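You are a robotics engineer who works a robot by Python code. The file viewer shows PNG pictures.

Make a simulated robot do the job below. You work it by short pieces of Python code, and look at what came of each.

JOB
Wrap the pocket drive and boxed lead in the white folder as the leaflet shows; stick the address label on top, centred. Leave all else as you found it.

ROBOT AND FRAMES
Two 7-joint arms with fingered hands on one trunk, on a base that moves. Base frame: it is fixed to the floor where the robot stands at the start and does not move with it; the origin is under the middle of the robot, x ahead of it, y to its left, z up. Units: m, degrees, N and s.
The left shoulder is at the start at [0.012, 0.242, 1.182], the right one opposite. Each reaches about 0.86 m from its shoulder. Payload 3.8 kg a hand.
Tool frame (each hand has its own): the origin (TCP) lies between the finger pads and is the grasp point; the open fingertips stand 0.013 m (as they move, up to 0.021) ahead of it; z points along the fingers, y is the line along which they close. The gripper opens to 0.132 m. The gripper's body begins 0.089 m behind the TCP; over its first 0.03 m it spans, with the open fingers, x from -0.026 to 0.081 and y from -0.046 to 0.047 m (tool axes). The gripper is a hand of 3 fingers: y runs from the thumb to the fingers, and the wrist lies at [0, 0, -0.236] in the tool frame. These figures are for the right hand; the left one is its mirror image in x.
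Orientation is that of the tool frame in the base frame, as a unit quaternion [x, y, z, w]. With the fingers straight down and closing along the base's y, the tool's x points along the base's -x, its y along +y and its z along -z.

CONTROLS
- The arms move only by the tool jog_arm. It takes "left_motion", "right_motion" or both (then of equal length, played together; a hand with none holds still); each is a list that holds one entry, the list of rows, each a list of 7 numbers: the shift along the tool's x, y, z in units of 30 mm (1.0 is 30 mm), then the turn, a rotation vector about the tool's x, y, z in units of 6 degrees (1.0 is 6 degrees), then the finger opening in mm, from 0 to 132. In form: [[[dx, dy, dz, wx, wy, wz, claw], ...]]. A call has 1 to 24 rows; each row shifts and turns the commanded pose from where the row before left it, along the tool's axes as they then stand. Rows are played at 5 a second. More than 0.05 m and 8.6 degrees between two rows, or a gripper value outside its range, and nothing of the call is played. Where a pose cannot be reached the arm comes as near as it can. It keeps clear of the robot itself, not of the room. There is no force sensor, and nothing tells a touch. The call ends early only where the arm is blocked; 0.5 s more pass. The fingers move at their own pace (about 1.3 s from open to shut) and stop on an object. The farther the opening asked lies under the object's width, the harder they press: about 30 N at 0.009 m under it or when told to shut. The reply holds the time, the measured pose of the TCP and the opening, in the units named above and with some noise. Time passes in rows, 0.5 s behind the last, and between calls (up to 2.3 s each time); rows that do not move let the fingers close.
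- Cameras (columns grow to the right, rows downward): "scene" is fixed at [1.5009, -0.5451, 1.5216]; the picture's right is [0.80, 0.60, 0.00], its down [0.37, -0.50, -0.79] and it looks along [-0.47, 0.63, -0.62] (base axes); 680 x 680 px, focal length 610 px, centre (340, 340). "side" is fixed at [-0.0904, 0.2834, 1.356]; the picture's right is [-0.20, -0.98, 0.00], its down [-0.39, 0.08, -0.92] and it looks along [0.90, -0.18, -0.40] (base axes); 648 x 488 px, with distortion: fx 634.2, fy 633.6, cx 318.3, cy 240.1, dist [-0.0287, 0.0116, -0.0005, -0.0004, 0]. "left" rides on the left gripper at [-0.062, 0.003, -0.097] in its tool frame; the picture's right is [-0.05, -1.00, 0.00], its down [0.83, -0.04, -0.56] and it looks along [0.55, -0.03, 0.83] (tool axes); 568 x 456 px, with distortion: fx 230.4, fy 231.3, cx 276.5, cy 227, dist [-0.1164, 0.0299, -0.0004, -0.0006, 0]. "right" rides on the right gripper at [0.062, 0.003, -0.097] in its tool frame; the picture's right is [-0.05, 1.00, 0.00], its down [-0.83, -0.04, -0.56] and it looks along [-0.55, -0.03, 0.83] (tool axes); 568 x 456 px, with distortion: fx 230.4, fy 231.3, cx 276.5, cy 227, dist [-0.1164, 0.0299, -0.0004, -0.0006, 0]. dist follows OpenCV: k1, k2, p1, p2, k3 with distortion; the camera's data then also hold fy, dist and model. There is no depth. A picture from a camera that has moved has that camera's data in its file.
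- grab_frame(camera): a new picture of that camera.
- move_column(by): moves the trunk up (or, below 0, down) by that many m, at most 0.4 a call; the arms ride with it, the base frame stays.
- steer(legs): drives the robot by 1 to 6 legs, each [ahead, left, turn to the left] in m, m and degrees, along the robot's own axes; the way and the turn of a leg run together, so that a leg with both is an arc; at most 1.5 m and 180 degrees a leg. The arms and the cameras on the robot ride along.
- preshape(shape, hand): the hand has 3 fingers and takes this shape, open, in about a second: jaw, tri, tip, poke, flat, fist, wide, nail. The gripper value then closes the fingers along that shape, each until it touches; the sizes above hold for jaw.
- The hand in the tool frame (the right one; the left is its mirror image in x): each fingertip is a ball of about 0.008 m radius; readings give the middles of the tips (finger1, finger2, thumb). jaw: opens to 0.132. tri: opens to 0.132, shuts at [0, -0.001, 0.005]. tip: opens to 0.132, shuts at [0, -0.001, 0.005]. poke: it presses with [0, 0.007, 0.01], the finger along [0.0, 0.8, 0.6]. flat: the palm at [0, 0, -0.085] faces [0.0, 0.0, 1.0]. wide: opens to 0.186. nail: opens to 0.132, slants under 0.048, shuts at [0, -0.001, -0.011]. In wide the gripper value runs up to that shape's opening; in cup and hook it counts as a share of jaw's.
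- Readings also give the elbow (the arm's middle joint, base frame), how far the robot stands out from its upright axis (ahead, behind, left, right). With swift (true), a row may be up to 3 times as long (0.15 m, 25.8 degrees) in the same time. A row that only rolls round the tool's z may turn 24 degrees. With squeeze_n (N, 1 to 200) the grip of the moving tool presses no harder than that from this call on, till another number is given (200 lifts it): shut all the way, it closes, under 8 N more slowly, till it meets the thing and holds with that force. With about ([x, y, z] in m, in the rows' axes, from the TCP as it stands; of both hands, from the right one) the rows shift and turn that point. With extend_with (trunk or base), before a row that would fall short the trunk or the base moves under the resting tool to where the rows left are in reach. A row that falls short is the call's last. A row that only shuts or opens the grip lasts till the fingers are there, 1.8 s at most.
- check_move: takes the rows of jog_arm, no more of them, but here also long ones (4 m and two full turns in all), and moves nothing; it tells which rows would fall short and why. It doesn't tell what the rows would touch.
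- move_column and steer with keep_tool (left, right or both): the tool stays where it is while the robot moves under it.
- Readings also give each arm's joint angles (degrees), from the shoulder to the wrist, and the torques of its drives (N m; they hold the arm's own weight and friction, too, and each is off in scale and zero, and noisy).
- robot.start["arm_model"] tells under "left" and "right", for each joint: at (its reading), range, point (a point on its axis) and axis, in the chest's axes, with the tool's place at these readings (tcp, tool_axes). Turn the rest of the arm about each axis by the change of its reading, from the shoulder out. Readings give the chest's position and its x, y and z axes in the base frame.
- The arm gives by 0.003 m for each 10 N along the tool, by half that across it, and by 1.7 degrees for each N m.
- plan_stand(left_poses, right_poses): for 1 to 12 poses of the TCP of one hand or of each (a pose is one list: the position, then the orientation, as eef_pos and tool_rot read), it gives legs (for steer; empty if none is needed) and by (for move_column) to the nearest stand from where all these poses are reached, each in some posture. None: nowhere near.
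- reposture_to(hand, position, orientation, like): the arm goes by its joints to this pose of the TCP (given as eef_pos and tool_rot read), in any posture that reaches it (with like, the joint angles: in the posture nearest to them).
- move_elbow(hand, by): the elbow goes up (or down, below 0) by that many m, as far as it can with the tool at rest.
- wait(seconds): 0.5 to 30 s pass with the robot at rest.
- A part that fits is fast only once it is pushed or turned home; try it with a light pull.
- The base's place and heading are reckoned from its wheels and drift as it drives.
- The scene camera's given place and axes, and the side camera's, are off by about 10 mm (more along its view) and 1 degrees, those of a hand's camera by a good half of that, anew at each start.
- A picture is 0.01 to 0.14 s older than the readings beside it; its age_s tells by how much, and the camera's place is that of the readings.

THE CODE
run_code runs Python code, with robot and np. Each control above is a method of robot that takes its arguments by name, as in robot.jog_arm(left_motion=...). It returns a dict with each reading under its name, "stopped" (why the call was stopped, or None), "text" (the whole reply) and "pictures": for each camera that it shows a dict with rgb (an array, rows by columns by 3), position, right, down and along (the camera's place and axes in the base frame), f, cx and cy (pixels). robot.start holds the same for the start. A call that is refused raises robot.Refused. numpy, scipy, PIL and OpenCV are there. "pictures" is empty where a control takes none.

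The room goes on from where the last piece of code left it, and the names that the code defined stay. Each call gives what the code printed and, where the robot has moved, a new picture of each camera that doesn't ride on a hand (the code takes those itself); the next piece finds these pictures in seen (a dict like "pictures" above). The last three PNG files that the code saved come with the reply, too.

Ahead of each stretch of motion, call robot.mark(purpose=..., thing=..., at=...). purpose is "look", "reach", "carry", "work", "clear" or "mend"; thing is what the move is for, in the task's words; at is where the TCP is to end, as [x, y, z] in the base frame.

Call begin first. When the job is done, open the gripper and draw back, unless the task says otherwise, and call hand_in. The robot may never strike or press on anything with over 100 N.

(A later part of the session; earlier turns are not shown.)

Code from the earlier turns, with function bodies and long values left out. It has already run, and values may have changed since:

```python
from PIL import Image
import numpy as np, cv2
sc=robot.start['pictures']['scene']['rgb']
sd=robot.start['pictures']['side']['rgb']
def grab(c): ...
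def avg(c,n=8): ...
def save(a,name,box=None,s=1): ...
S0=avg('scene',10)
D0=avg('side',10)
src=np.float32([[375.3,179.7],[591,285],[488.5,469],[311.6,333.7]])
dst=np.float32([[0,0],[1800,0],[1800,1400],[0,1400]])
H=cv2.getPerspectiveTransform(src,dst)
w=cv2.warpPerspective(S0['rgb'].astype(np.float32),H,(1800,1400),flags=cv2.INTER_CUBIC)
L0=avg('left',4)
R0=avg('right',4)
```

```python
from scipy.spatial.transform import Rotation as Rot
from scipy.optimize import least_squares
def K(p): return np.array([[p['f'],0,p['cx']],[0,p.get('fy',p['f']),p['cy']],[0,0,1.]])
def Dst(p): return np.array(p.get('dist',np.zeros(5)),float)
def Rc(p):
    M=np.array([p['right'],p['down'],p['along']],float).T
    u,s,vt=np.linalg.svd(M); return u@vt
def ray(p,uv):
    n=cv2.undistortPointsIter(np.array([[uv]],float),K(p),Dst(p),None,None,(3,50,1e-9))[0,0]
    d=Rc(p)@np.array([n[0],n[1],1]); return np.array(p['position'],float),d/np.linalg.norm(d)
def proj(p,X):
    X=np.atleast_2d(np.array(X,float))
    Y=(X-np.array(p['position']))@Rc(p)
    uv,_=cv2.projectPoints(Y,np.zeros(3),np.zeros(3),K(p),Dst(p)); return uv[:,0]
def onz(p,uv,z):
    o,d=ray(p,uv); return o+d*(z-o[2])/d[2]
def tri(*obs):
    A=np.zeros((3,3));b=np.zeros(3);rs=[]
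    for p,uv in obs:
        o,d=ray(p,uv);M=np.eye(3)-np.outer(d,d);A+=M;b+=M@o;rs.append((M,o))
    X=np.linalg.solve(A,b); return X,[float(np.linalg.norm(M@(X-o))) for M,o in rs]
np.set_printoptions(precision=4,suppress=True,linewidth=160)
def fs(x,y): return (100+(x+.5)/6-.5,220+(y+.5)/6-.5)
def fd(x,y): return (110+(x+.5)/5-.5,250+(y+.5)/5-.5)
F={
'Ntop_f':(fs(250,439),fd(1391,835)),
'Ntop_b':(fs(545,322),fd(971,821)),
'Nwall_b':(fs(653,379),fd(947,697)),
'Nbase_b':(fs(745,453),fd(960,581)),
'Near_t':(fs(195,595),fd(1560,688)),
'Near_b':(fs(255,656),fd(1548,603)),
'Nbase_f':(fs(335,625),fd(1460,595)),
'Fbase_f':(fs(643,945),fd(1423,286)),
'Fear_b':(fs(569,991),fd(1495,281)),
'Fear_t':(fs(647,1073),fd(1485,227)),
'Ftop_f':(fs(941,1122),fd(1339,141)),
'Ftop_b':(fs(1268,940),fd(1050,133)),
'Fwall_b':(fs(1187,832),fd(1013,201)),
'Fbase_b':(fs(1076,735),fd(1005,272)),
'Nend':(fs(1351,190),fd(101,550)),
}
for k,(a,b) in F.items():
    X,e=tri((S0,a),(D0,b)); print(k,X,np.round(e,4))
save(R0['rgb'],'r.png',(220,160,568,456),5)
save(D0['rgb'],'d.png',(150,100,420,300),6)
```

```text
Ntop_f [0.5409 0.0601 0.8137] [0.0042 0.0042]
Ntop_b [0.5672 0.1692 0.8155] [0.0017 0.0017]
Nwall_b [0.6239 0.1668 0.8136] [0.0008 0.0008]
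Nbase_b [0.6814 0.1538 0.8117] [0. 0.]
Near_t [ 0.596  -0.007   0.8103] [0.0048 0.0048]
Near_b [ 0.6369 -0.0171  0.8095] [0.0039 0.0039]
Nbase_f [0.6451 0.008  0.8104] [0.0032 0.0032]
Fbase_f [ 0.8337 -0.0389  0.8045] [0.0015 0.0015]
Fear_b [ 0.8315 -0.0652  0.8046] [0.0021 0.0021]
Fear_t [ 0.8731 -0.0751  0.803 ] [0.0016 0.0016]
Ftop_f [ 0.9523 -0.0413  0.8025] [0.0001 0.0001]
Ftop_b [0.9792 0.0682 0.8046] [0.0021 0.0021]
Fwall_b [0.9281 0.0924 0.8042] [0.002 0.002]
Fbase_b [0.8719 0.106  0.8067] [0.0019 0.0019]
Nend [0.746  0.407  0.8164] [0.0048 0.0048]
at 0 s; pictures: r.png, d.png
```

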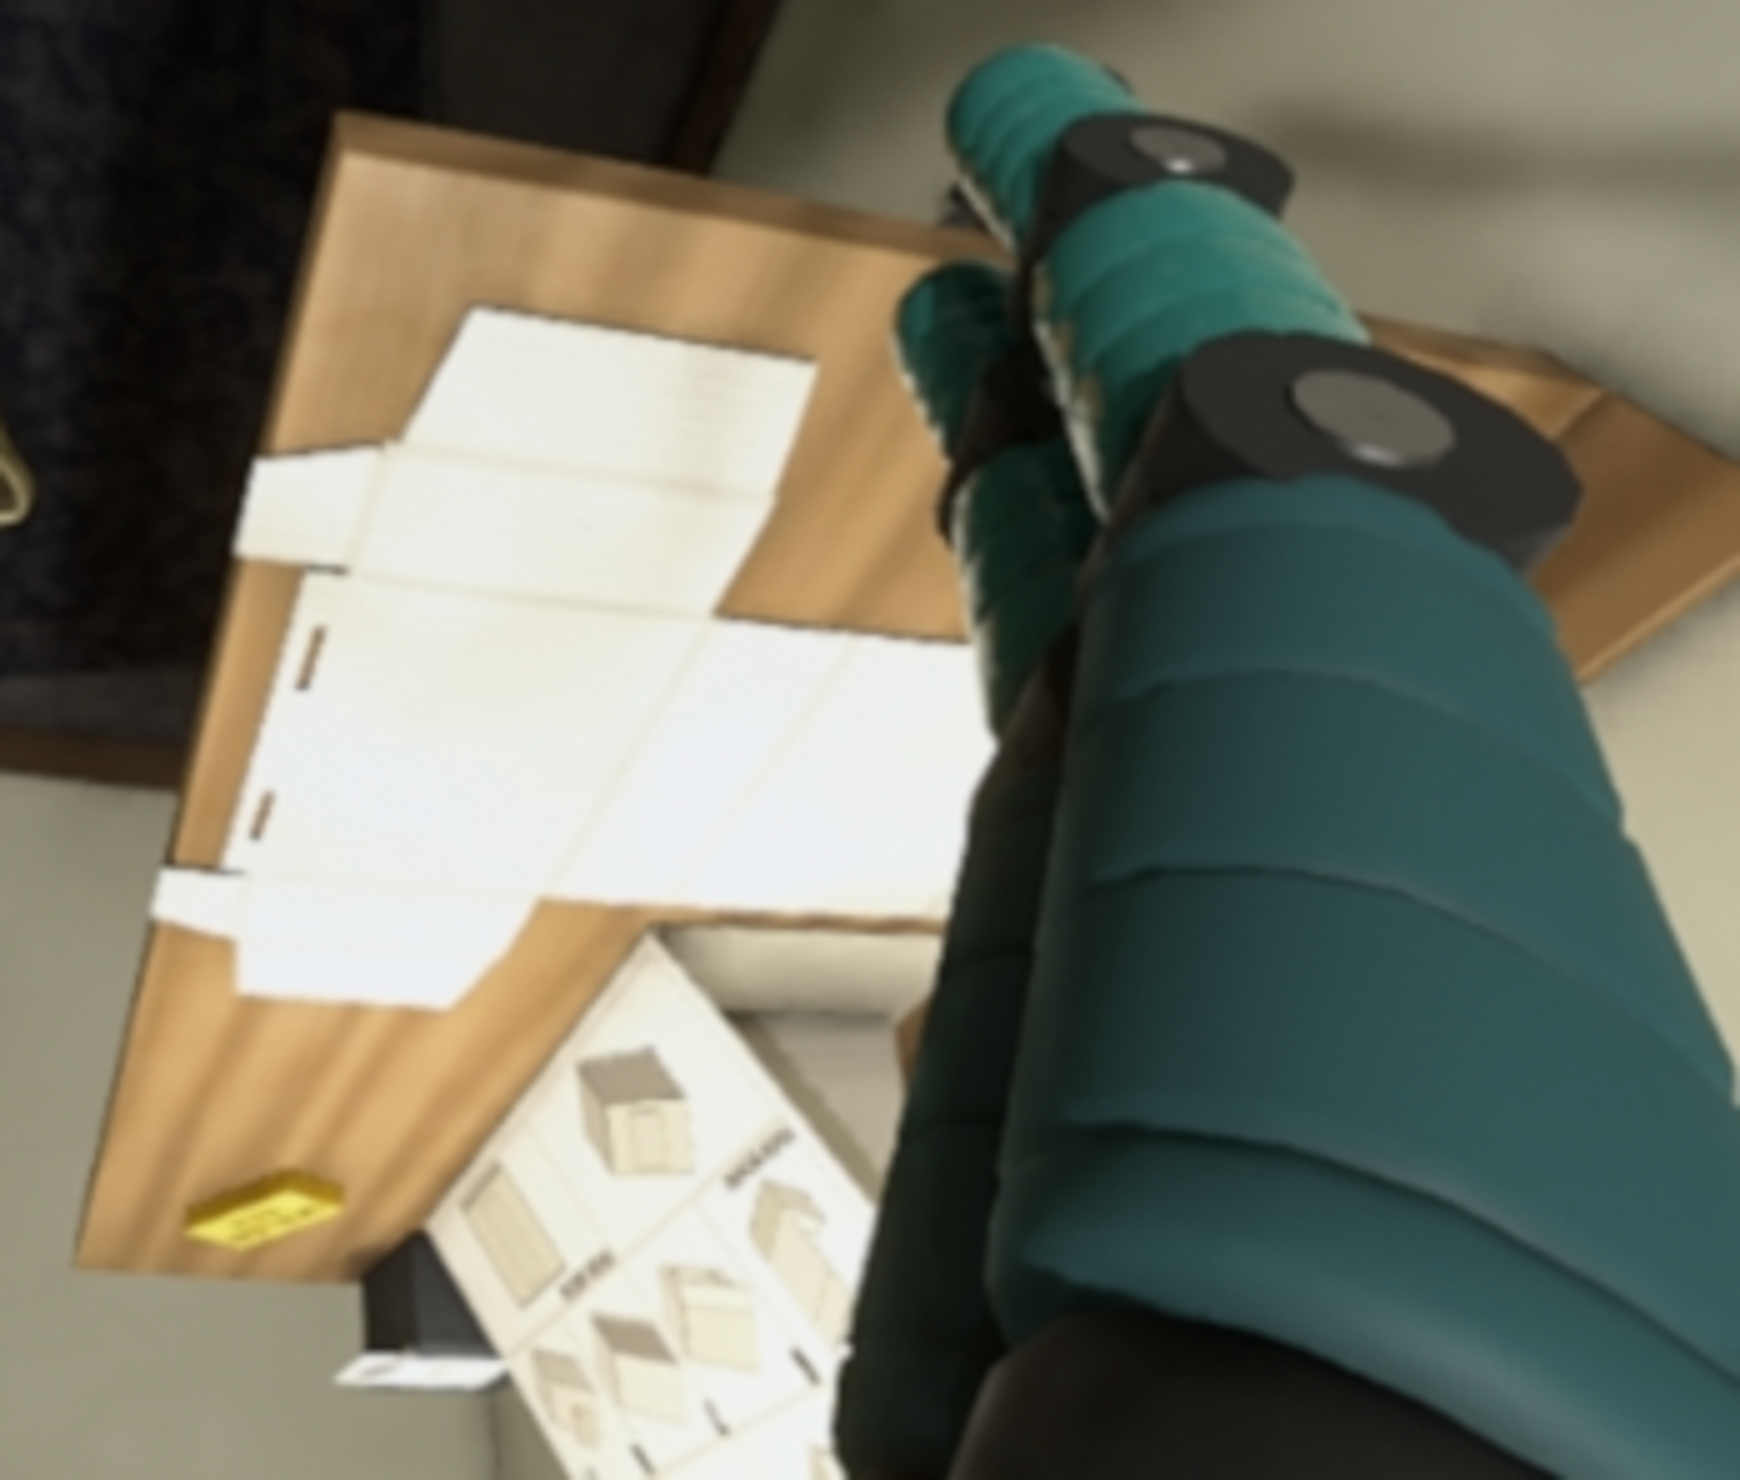

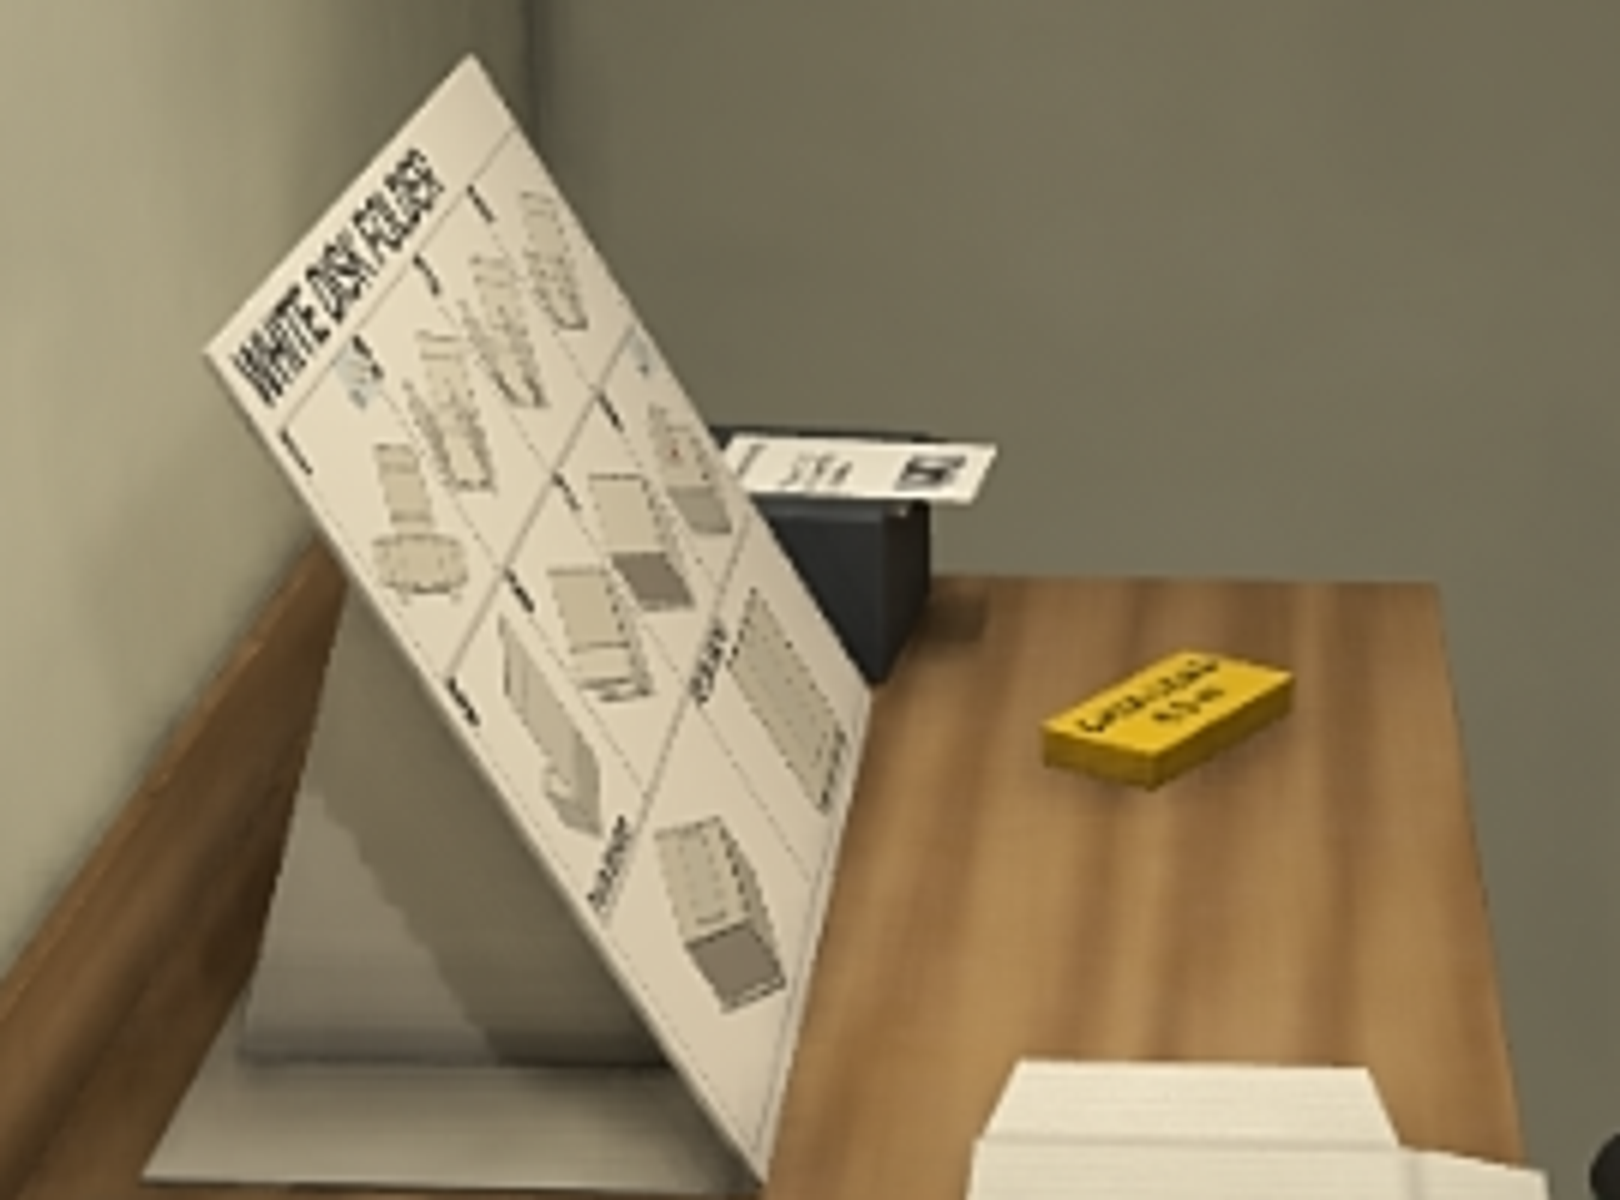

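```python
def fr(x,y): return (220+(x+.5)/5-.5,160+(y+.5)/5-.5)
def fd2(x,y): return (150+(x+.5)/6-.5,100+(y+.5)/6-.5)
def fl(x,y): return (380+(x+.5)/5-.5,400+(y+.5)/5-.5)
def fe(x,y): return (300+(x+.5)/5-.5,170+(y+.5)/5-.5)
OB={k:{'S':a,'D':b} for k,(a,b) in F.items()}
for k,v in dict(Ntop_f=(473,306),Ntop_b=(818,358),Nwall_b=(777,497),Nbase_b=(714,616),Near_t=(254,459),Near_b=(233,553),Nbase_f=(304,572),Fbase_f=(221,868),Fear_b=(160,868),Fear_t=(150,918),Ftop_f=(238,994),Ftop_b=(452,1009),Fbase_b=(540,898)).items():
    OB[k]['R']=fr(*v)
flat=list(OB)
OB['desk_nf']={'S':fs(70,448),'R':fr(339,150)}
OB['desk_ff']={'D':fd2(1437,583),'R':fr(74,1268),'S':(470.5,679.0)}
OB['lf_tl']={'S':fe(377,49),'D':fd2(204,351)}
OB['lf_tr']={'S':fe(1455,573),'D':fd2(472,54)}
OB['lf_bl']={'S':fe(59,820),'D':fd(836,236),'R':fr(653,932)}
OB['lead1']={'S':fl(63,352),'D':fd2(1150,757)}
OB['lead2']={'S':fl(236,332),'D':fd2(1041,731)}
OB['lead3']={'S':fl(340,645),'D':fd2(1183,651)}
OB['lead4']={'S':fl(143,671),'D':fd2(1294,673)}
OB['lab1']={'S':fl(617,349),'D':fd2(973,503),'R':fr(362,1352)}
OB['lab2']={'S':fl(842,550),'D':fd2(997,446),'R':fr(334,1382)}
OB['lab3']={'S':fl(1133,342),'D':fd2(735,435)}
OB['dr1']={'S':fs(757,178),'D':fd(590,797)}
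OB['dr2']={'S':fs(862,262),'D':fd(650,637)}
OB['dr3']={'S':fs(1133,160),'D':fd(255,610)}
OB['dr4']={'S':fs(1030,76),'D':fd(165,770)}
cams0={'S':S0,'D':D0,'R':R0}
def adj(p,x):
    q=dict(p); R=Rot.from_rotvec(x[3:6]).as_matrix()@Rc(p)
    q['position']=np.array(p['position'])+x[:3]; q['right'],q['down'],q['along']=R.T; return q
names=list(OB)
X0=np.array([tri(*[(cams0[c],uv) for c,uv in OB[k].items()])[0] for k in names])
def res(v):
    cs={c:adj(cams0[c],v[6*i:6*i+6]) for i,c in enumerate('SDR')}
    z=v[18];X=v[19:].reshape(-1,3);r=[]
    for i,c in enumerate('SDR'):
        s=1 if c!='R' else .55
        r+=list(v[6*i:6*i+3]/(0.008*s))+list(v[6*i+3:6*i+6]/(np.radians(.7)*s))
    for k,x in zip(names,X):
        for c,uv in OB[k].items(): r+=list((proj(cs[c],x)[0]-uv)/(0.4 if not k.startswith('d') else 1.0))
        if k in flat: r.append((x[2]-z)/0.0003)
        if k.startswith('desk'): r.append((x[2]-z+0.002)/0.0005)
    return np.array(r)
sol=least_squares(res,np.r_[np.zeros(18),0.81,X0.ravel()])
v=sol.x
print(v[:18].reshape(3,6),v[18],np.sqrt(np.mean(sol.fun**2)))
P=dict(zip(names,v[19:].reshape(-1,3)))
for k in names: print(k,P[k])
cov=np.linalg.inv(sol.jac.T@sol.jac); print(np.sqrt(np.diag(cov))[18:22])
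Sadj=v[:6].copy();Dadj=v[6:12].copy()
Sc=adj(S0,Sadj);Dc=adj(D0,Dadj);Rcam=adj(R0,v[12:18])
```

```text
[[-0.001   0.005  -0.001  -0.0098 -0.0107 -0.0055]
 [-0.0073 -0.0018  0.0036 -0.0108 -0.0087  0.0041]
 [ 0.0025 -0.001  -0.0008  0.0024 -0.0061 -0.0051]] 0.8067328539839358 0.49978092541538366
Ntop_f [0.5638 0.0512 0.8068]
Ntop_b [0.59   0.1612 0.8067]
Nwall_b [0.6468 0.1586 0.8067]
Nbase_b [0.7039 0.1455 0.8067]
Near_t [ 0.6185 -0.0168  0.8067]
Near_b [ 0.6597 -0.0271  0.8067]
Nbase_f [ 0.669  -0.0026  0.8069]
Fbase_f [ 0.8562 -0.0492  0.8067]
Fear_b [ 0.8541 -0.0758  0.8068]
Fear_t [ 0.8957 -0.0858  0.8068]
Ftop_f [ 0.9739 -0.0515  0.8068]
Ftop_b [1.0001 0.0589 0.8069]
Fwall_b [0.9497 0.0828 0.8065]
Fbase_b [0.8937 0.0968 0.8066]
Nend [0.7664 0.4032 0.8069]
desk_nf [0.5135 0.0138 0.8047]
desk_ff [ 1.4478 -0.2217  0.8046]
lf_tl [0.9585 0.302  1.069 ]
lf_tr [1.3693 0.2015 1.0685]
lf_bl [0.9274 0.153  0.8082]
lead1 [ 1.227  -0.0376  0.8184]
lead2 [ 1.2634 -0.0015  0.8179]
lead3 [ 1.3387 -0.0771  0.8192]
lead4 [ 1.3013 -0.1153  0.8205]
lab1 [1.368  0.0063 0.8787]
lab2 [ 1.44   -0.0183  0.8794]
lab3 [1.4774 0.0904 0.879 ]
dr1 [0.599  0.2626 0.8221]
dr2 [0.6702 0.2414 0.8216]
dr3 [0.7028 0.3533 0.8223]
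dr4 [0.6311 0.3752 0.8227]
[0.0044 0.0036 0.0037 0.0044]
at 0 s; pictures: none, as the robot has not moved
```

```python
d=(P['Fbase_f']-P['Nbase_f'])+(P['Fbase_b']-P['Nbase_b'])+(P['Ftop_f']-P['Ntop_f'])+(P['Ftop_b']-P['Ntop_b'])
th=np.arctan2(d[1],d[0]); print(np.degrees(th), np.degrees(np.arctan2(*(P['desk_ff']-P['desk_nf'])[1::-1])))
RF=Rot.from_euler('z',th).as_matrix()
OF=(P['Fbase_b']+P['Nbase_b'])/2; OF[2]=0
def toF(X): return (np.array(X)-OF)@RF
def toW(X): return np.array(X)@RF.T+OF
for k in names: print(k,toF(P[k]))
def ortho(p,z,u0,u1,v0,v1,s=3000,grid=0.02,conv=None):
    conv=conv or toW
    U,V=np.meshgrid(np.arange(u0,u1,1/s),np.arange(v1,v0,-1/s))
    X=conv(np.stack([U.ravel(),V.ravel(),np.full(U.size,z)],1))
    Y=(X-np.array(p['position']))@Rc(p)
    x=Y[:,0]/Y[:,2];y=Y[:,1]/Y[:,2];r2=x*x+y*y;k=Dst(p)
    f=1+k[0]*r2+k[1]*r2*r2
    xd=x*f+2*k[2]*x*y+k[3]*(r2+2*x*x);yd=y*f+k[2]*(r2+2*y*y)+2*k[3]*x*y
    mx=(xd*p['f']+p['cx']);my=(yd*p.get('fy',p['f'])+p['cy'])
    mx[Y[:,2]<0.005]=-10
    im=cv2.remap(np.array(p['rgb'],np.float32),mx.reshape(U.shape).astype(np.float32),my.reshape(U.shape).astype(np.float32),cv2.INTER_CUBIC)
    im=np.ascontiguousarray(np.clip(im,0,255).astype(np.uint8))
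    if grid:
        for u in np.arange(np.ceil(u0/grid)*grid,u1,grid):
            c=int(round((u-u0)*s))
            cv2.putText(im,'%d'%round(u*1000),(c-12,14),0,0.4,(255,0,0),1)
            for w_ in np.arange(np.ceil(v0/grid)*grid,v1,grid):
                cv2.drawMarker(im,(c,int(round((v1-w_)*s))),(255,0,0),0,5,1)
        for w_ in np.arange(np.ceil(v0/grid)*grid,v1,grid):
            cv2.putText(im,'%d'%round(w_*1000),(0,int(round((v1-w_)*s))+4),0,0.4,(255,0,0),1)
    return im
save(ortho(Sc,0.8067,-0.28,0.26,-0.21,0.33),'o1.png')
save(ortho(Dc,0.8067,-0.28,0.26,-0.21,0.33),'o2.png')
```

```text
-14.081409536497274 -14.144348829088994
Ntop_f [-0.211  -0.1251  0.8068]
Ntop_b [-0.2123 -0.012   0.8067]
Nwall_b [-0.1566 -0.0007  0.8067]
Nbase_b [-0.098   0.0006  0.8067]
Near_t [-0.1414 -0.1776  0.8067]
Near_b [-0.0989 -0.1776  0.8067]
Nbase_f [-0.0958 -0.1516  0.8069]
Fbase_f [ 0.097  -0.1513  0.8067]
Fear_b [ 0.1015 -0.1776  0.8068]
Fear_t [ 0.1443 -0.1772  0.8068]
Ftop_f [ 0.2118 -0.1248  0.8068]
Ftop_b [ 0.2103 -0.0114  0.8069]
Fwall_b [ 0.1556 -0.0005  0.8065]
Fbase_b [ 0.098  -0.0006  0.8066]
Nend [-0.1001  0.2657  0.8069]
desk_nf [-0.2506 -0.1736  0.8047]
desk_ff [ 0.7128 -0.1746  0.8046]
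lf_tl [0.1109 0.2143 1.069 ]
lf_tr [0.5337 0.2168 1.0685]
lf_bl [0.117  0.0622 0.8082]
lead1 [ 0.454  -0.0498  0.8184]
lead2 [ 0.4805 -0.006   0.8179]
lead3 [ 0.5719 -0.061   0.8192]
lead4 [ 0.5449 -0.1071  0.8205]
lab1 [0.58   0.0271 0.8787]
lab2 [0.6558 0.0207 0.8794]
lab3 [0.6657 0.1352 0.879 ]
dr1 [-0.2283  0.0886  0.8221]
dr2 [-0.1541  0.0854  0.8216]
dr3 [-0.1497  0.2018  0.8223]
dr4 [-0.2245  0.2056  0.8227]
at 0 s; pictures: o1.png, o2.png
```

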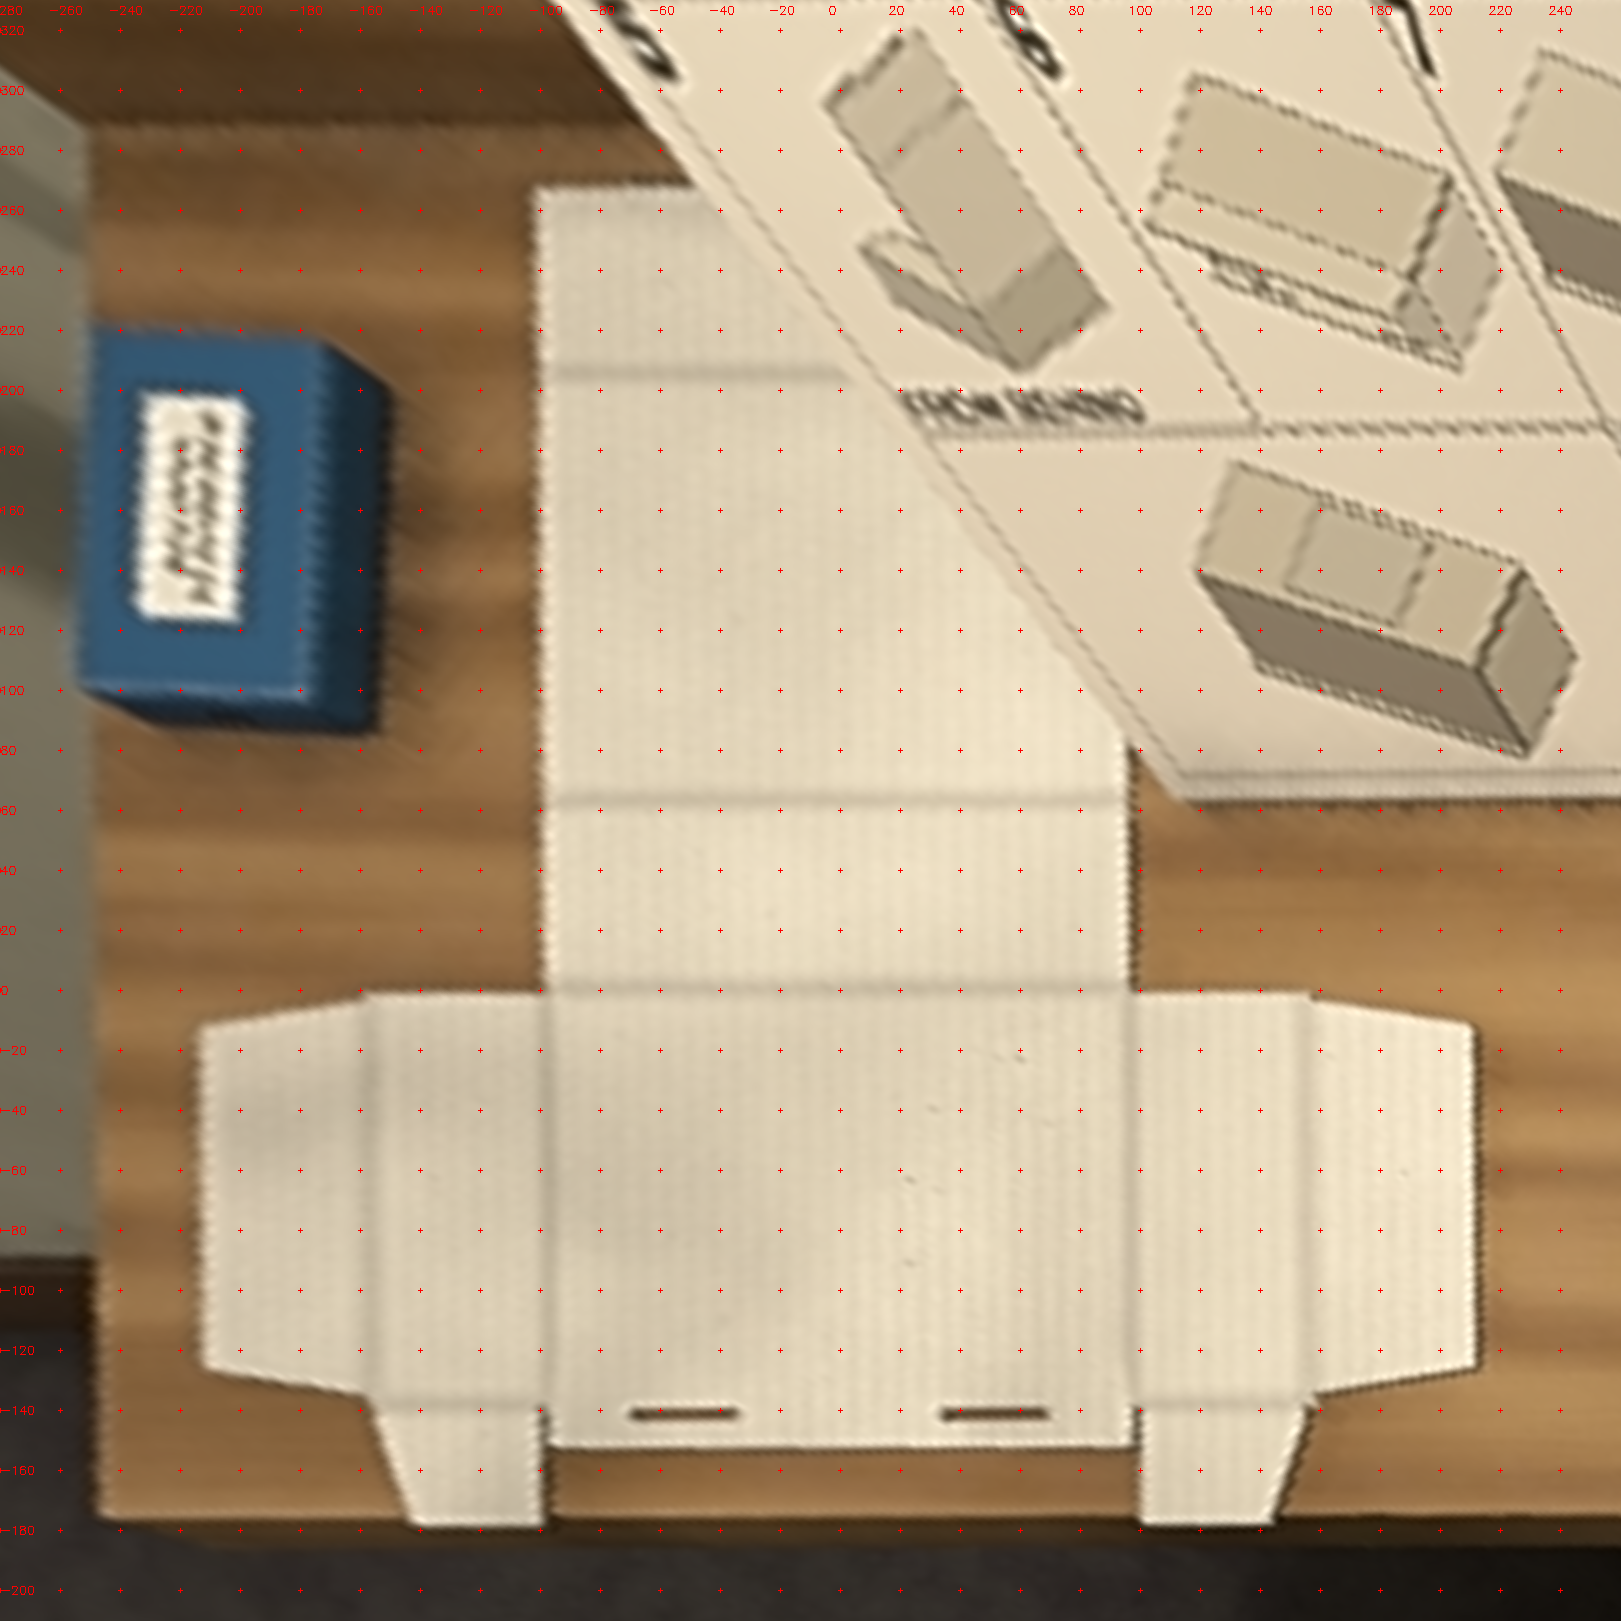

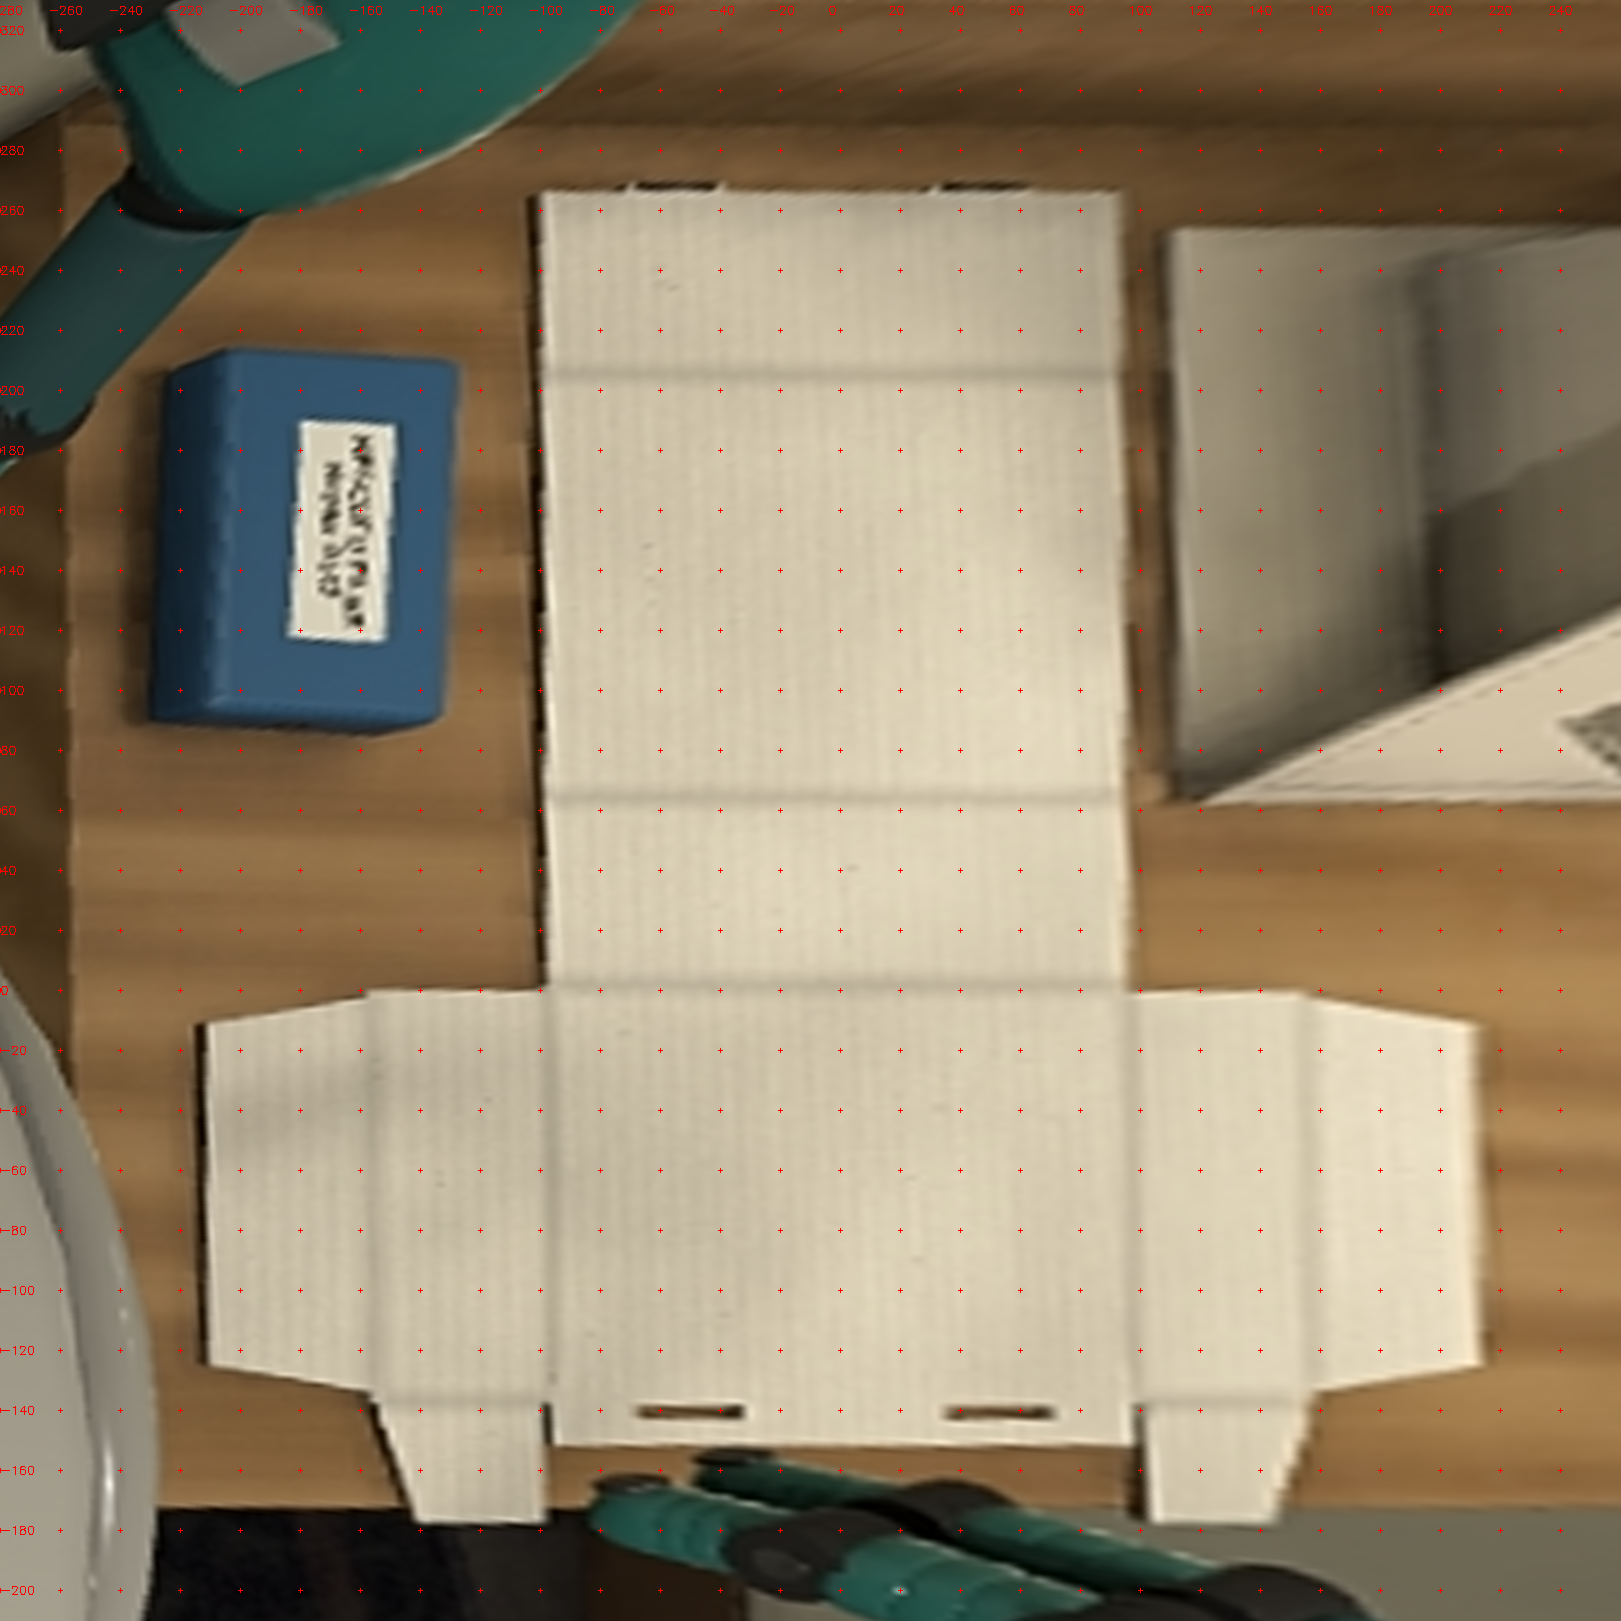

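```python
def fh(x,y): return ((x-909)/1.6,y/1.6)
for n,uv in dict(shoe1=(1240,362),shoe2=(1262,422),red1=(1050,266),red2=(1130,435),box1=(1040,385),box2=(1000,290),box3=(1020,430),rug1=(935,172),rug2=(1392,100),wallfar=(1300,505),wallb=(1480,300)).items():
    X=onz(Rcam,fh(*uv),0.0); print(n,X,toF(X))
AM=robot.start['arm_model']
def fk(side,q,allp=False):
    m=AM[side]; R=np.eye(3); t=np.zeros(3); pts=[];axs=[]
    for i in range(7):
        a=R@np.array(m['axis'][i]); a/=np.linalg.norm(a); p=R@np.array(m['point'][i])+t
        pts.append(p);axs.append(a)
        Ri=Rot.from_rotvec(a*np.radians(q[i]-m['at'][i])).as_matrix()
        R=Ri@R; t=Ri@(t-p)+p
    P_=R@np.array(m['tcp'])+t; T=R@np.array(m['tool_axes']).T
    return (P_,T,np.array(pts),np.array(axs)) if allp else (P_,T)
print(fk('left',AM['left']['at'])); print(np.array(robot.start['chest axes']).T@fk('left',AM['left']['at'])[1])
save(R0['rgb']*1.8,'r.png',(0,0,340,330),4)
```

```text
shoe1 [ 1.0867 -0.4329  0.    ] [ 0.414  -0.4673  0.    ]
shoe2 [ 1.3792 -0.4101  0.    ] [ 0.6922 -0.3741  0.    ]
red1 [ 0.6807 -0.9854  0.    ] [ 0.1547 -1.102   0.    ]
red2 [ 1.4316 -1.0093  0.    ] [ 0.8888 -0.9425  0.    ]
box1 [ 1.1474 -1.2898  0.    ] [ 0.6813 -1.2837  0.    ]
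box2 [ 0.7446 -1.2158  0.    ] [ 0.2727 -1.3099  0.    ]
box3 [ 1.3884 -1.5389  0.    ] [ 0.9757 -1.4667  0.    ]
rug1 [ 0.3854 -1.1907  0.    ] [-0.0818 -1.373   0.    ]
rug2 [0.3291 0.1142 0.    ] [-0.4539 -0.121   0.    ]
wallfar [ 1.9415 -0.3351  0.    ] [ 1.2194 -0.1645  0.    ]
wallb [0.8934 0.399  0.    ] [0.0241 0.2925 0.    ]
(array([ 0.3813,  0.402 , -0.1856]), array([[-0.9927,  0.    ,  0.1209],
       [ 0.    ,  1.    ,  0.    ],
       [-0.1209,  0.    , -0.9927]]))
[[-1.0001  0.     -0.    ]
 [ 0.      1.      0.    ]
 [-0.      0.     -1.0001]]
at 0 s; pictures: r.png
```

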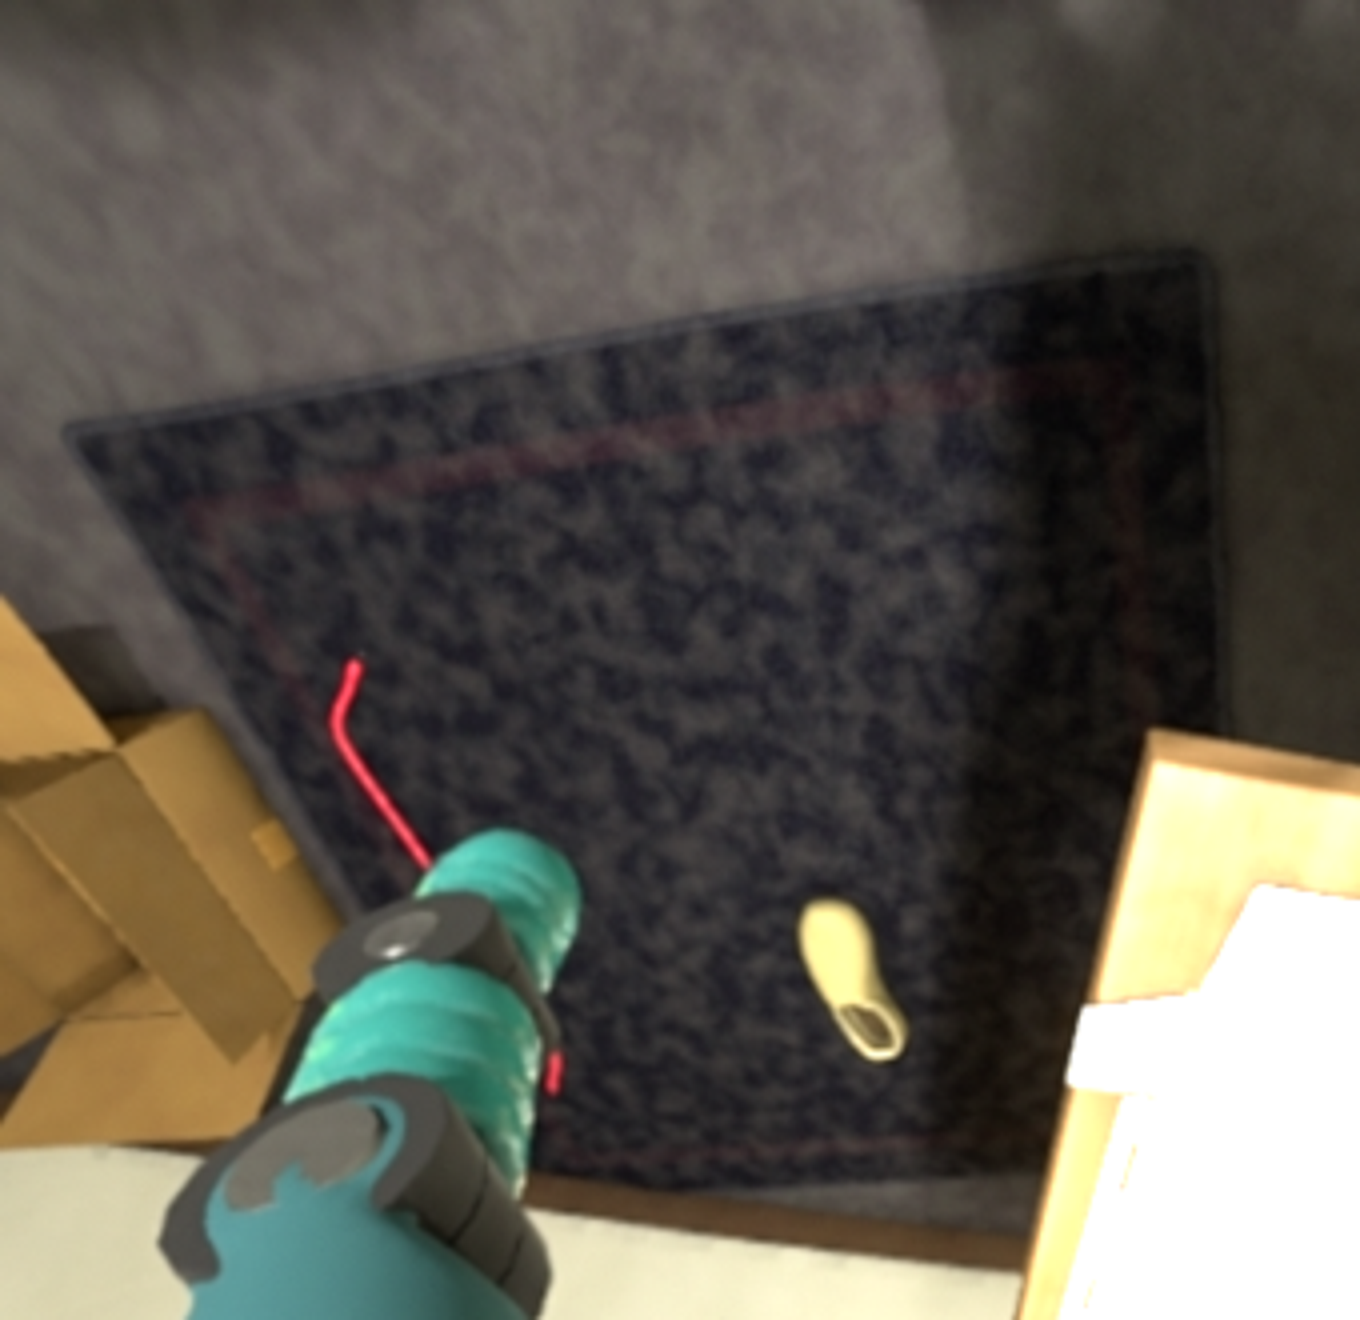

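```python
def ori(z,y):
    z=np.array(z,float);z/=np.linalg.norm(z);y=np.array(y,float);y-=z*(y@z);y/=np.linalg.norm(y)
    return np.array([np.cross(y,z),y,z]).T
def RX(a): return Rot.from_euler('x',a,degrees=True).as_matrix()
def RY(a): return Rot.from_euler('y',a,degrees=True).as_matrix()
def RZ(a): return Rot.from_euler('z',a,degrees=True).as_matrix()
def row(p0,R0,p1,R1,g):
    return list(map(float,np.r_[R0.T@(np.array(p1)-p0)/0.03,np.degrees(Rot.from_matrix(R0.T@R1).as_rotvec())/6,g]))
def pose(r,s): return np.array(r[s+'_eef_pos']),Rot.from_quat(r[s+'_tool_rot']).as_matrix()
def chk_rel(side,poses,u0,v0,hd=90):
    M=RZ(-hd); p,R=pose(robot.start,side); rows=[]
    for (q,Q) in poses:
        q1=M@(np.array(q)-[u0,v0,0]);Q1=M@Q
        rows.append(row(p,R,q1,Q1,60));p,R=q1,Q1
    return robot.check_move(**{side+'_motion':[rows]})
DN=np.array([0,0,-1.]);U=np.array([1.,0,0]);V=np.array([0,1.,0]);Z=np.array([0,0,1.])
u0,v0=-0.08,-0.173-0.45
for tilt in (20,35):
  for yd in (-U,U):
    Rd=RX(tilt)@ori(DN,yd)
    r=chk_rel('left',[([-0.25,0.0,0.93],RX(tilt)@ori(DN,-U if yd[0]<0 else V)),([-0.189,0.145,0.9],Rd),([-0.189,0.145,0.817],Rd),([-0.017,-0.066,0.82],Rd),([-0.187,-0.088,0.82],Rd)],u0,v0)
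    print(tilt,yd,r['text'] if isinstance(r,dict) else r)
print(r.keys())
```

```text
20 [-1. -0. -0.] left hand would fall short: row 2, 3, 4, 5 (row 2: the arm is stretched; short by 0.057 m and 0.0 degrees; the last pose is in reach with the trunk moved by -0.05 m; with extend_with the robot looks for a place from which the rows are in reach)
left fingertips at the last pose, as now bent (base frame): [[0.548, 0.181, 0.82], [0.526, 0.181, 0.811], [0.537, 0.032, 0.816]]
20 [1. 0. 0.] left hand would fall short: row 2, 3, 4, 5 (row 2: joint 7 at its end (1 is at the shoulder); short by 0.101 m and 57.0 degrees; the last pose is in reach with the trunk moved by -0.05 m; with extend_with the robot looks for a place from which the rows are in reach)
left fingertips at the last pose, as now bent (base frame): [[0.526, 0.033, 0.811], [0.548, 0.033, 0.82], [0.537, 0.182, 0.816]]
35 [-1. -0. -0.] left hand would fall short: row 2, 3, 4, 5 (row 2: the arm is stretched; short by 0.007 m and 0.0 degrees; the last pose is in reach with the trunk moved by -0.05 m; with extend_with the robot looks for a place from which the rows are in reach)
left fingertips at the last pose, as now bent (base frame): [[0.548, 0.181, 0.823], [0.529, 0.181, 0.809], [0.538, 0.032, 0.817]]
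35 [1. 0. 0.] left hand would fall short: row 2, 3, 4, 5 (row 2: joint 7 at its end (1 is at the shoulder); short by 0.065 m and 37.0 degrees; the last pose is in reach with the trunk moved by -0.05 m; with extend_with the robot looks for a place from which the rows are in reach)
left fingertips at the last pose, as now bent (base frame): [[0.529, 0.033, 0.809], [0.548, 0.033, 0.823], [0.538, 0.182, 0.817]]
dict_keys(['stopped', 'text', 'left hand would fall short', 'left fingertips at the last pose, as now bent (base frame)', 'pictures'])
at 0 s; pictures: scene, side
```

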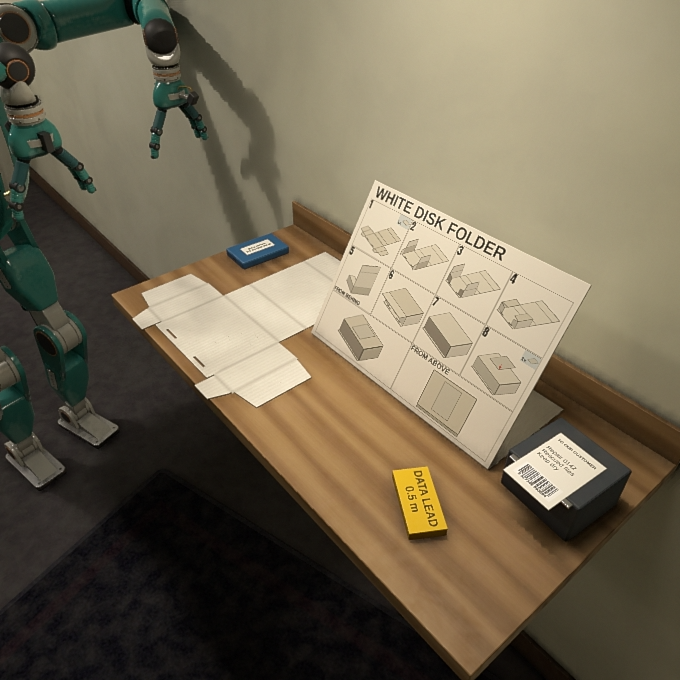

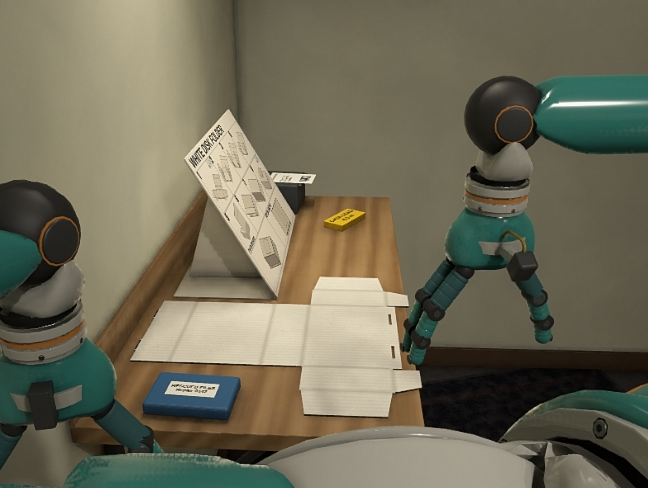

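```python
CH_P=np.array(robot.start['chest position']);CH_R=np.array(robot.start['chest axes']).T
def ik(side,p,R,q0,chp=CH_P,chR=CH_R,it=60):
    q=np.array(q0,float);rg=np.array(AM[side]['range']);mid=rg.mean(1);half=(rg[:,1]-rg[:,0])/2
    pc=chR.T@(p-chp);Rcn=chR.T@R
    for i in range(it):
        P_,T,pts,axs=fk(side,q,True)
        e=np.r_[pc-P_,0.3*Rot.from_matrix(Rcn@T.T).as_rotvec()]
        J=np.vstack([np.cross(axs,P_-pts).T,0.3*axs.T])
        Ji=J.T@np.linalg.inv(J@J.T+1e-4*np.eye(6))
        dq=Ji@e+(np.eye(7)-Ji@J)@(-0.03*((q-mid)/half)**5)
        dq*=min(1,0.15/np.abs(dq).max()); q=np.clip(q+np.degrees(dq),rg[:,0],rg[:,1])
        if np.linalg.norm(e)<2e-4 and i>2: break
    return q,np.linalg.norm(e)
def MIR(R): # mirror a right-hand orientation (about the u=const plane) into a left-hand one
    M=np.diag([-1.,1,1]); return M@R@M
def ear_poses(beta,up,uc,sgn,angs=(0,30,60,90,120)):
    z=np.array([-np.cos(np.radians(beta)),np.sin(np.radians(beta)),0])
    R=ori(z,Z if up else -Z); out=[]
    for a in angs:
        p=np.array([0.0975,-0.19,0.806])+RY(-a)@np.array([0.028,0,0]);Q=RY(-a)@R
        if sgn<0: p=p*[-1,1,1];Q=MIR(Q)
        out.append((p+[uc,0,0],Q))
    return out
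for D in (0.38,0.46):
  for beta in (30,60,90):
    for up in (True,False):
        ps=ear_poses(beta,up,0,1)
        r=chk_rel('right',[(ps[3][0]+[0.1,0,0.1],ps[2][1]),ps[1]]+ps,0,-0.173-D)
        print(D,beta,'fingers up' if up else 'thumb up',r['text'].split('\n')[0][:230])
```

```text
0.38 30 fingers up every row is in reach
0.38 30 thumb up right hand would fall short: row 1, 2 (row 1: joint 4, 6 at its end (1 is at the shoulder); short by 0.061 m and 46.0 degrees; another posture of the arm reaches the last pose; with extend_with the robot looks for a place from whi
0.38 60 fingers up right hand would fall short: row 1, 2, 3, 4, 5, 6, 7 (row 1: joint 4 at its end (1 is at the shoulder); short by 0.092 m and 27.0 degrees; another posture of the arm reaches the last pose; with extend_with the robot looks for a pl
0.38 60 thumb up right hand would fall short: row 1, 2 (row 1: joint 3, 4 at its end (1 is at the shoulder); short by 0.061 m and 45.0 degrees; another posture of the arm reaches the last pose; with extend_with the robot looks for a place from whi
0.38 90 fingers up right hand would fall short: row 1, 2, 3, 4, 5, 6 (row 1: joint 4 at its end (1 is at the shoulder); short by 0.113 m and 48.0 degrees; another posture of the arm reaches the last pose; with extend_with the robot looks for a place
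0.38 90 thumb up right hand would fall short: row 1, 2, 3, 4, 5, 6, 7 (row 1: the arm would meet the robot's body; short by 0.096 m and 69.0 degrees; another posture of the arm reaches the last pose; with extend_with the robot looks for a place fr
0.46 30 fingers up every row is in reach
0.46 30 thumb up every row is in reach
0.46 60 fingers up every row is in reach
0.46 60 thumb up every row is in reach
0.46 90 fingers up every row is in reach
0.46 90 thumb up right hand would fall short: row 1, 2, 3, 4, 5, 6, 7 (row 1: joint 3, 6 at its end (1 is at the shoulder); short by 0.025 m and 19.0 degrees; another posture of the arm reaches the last pose; with extend_with the robot looks for a
at 0 s; pictures: scene, side
```

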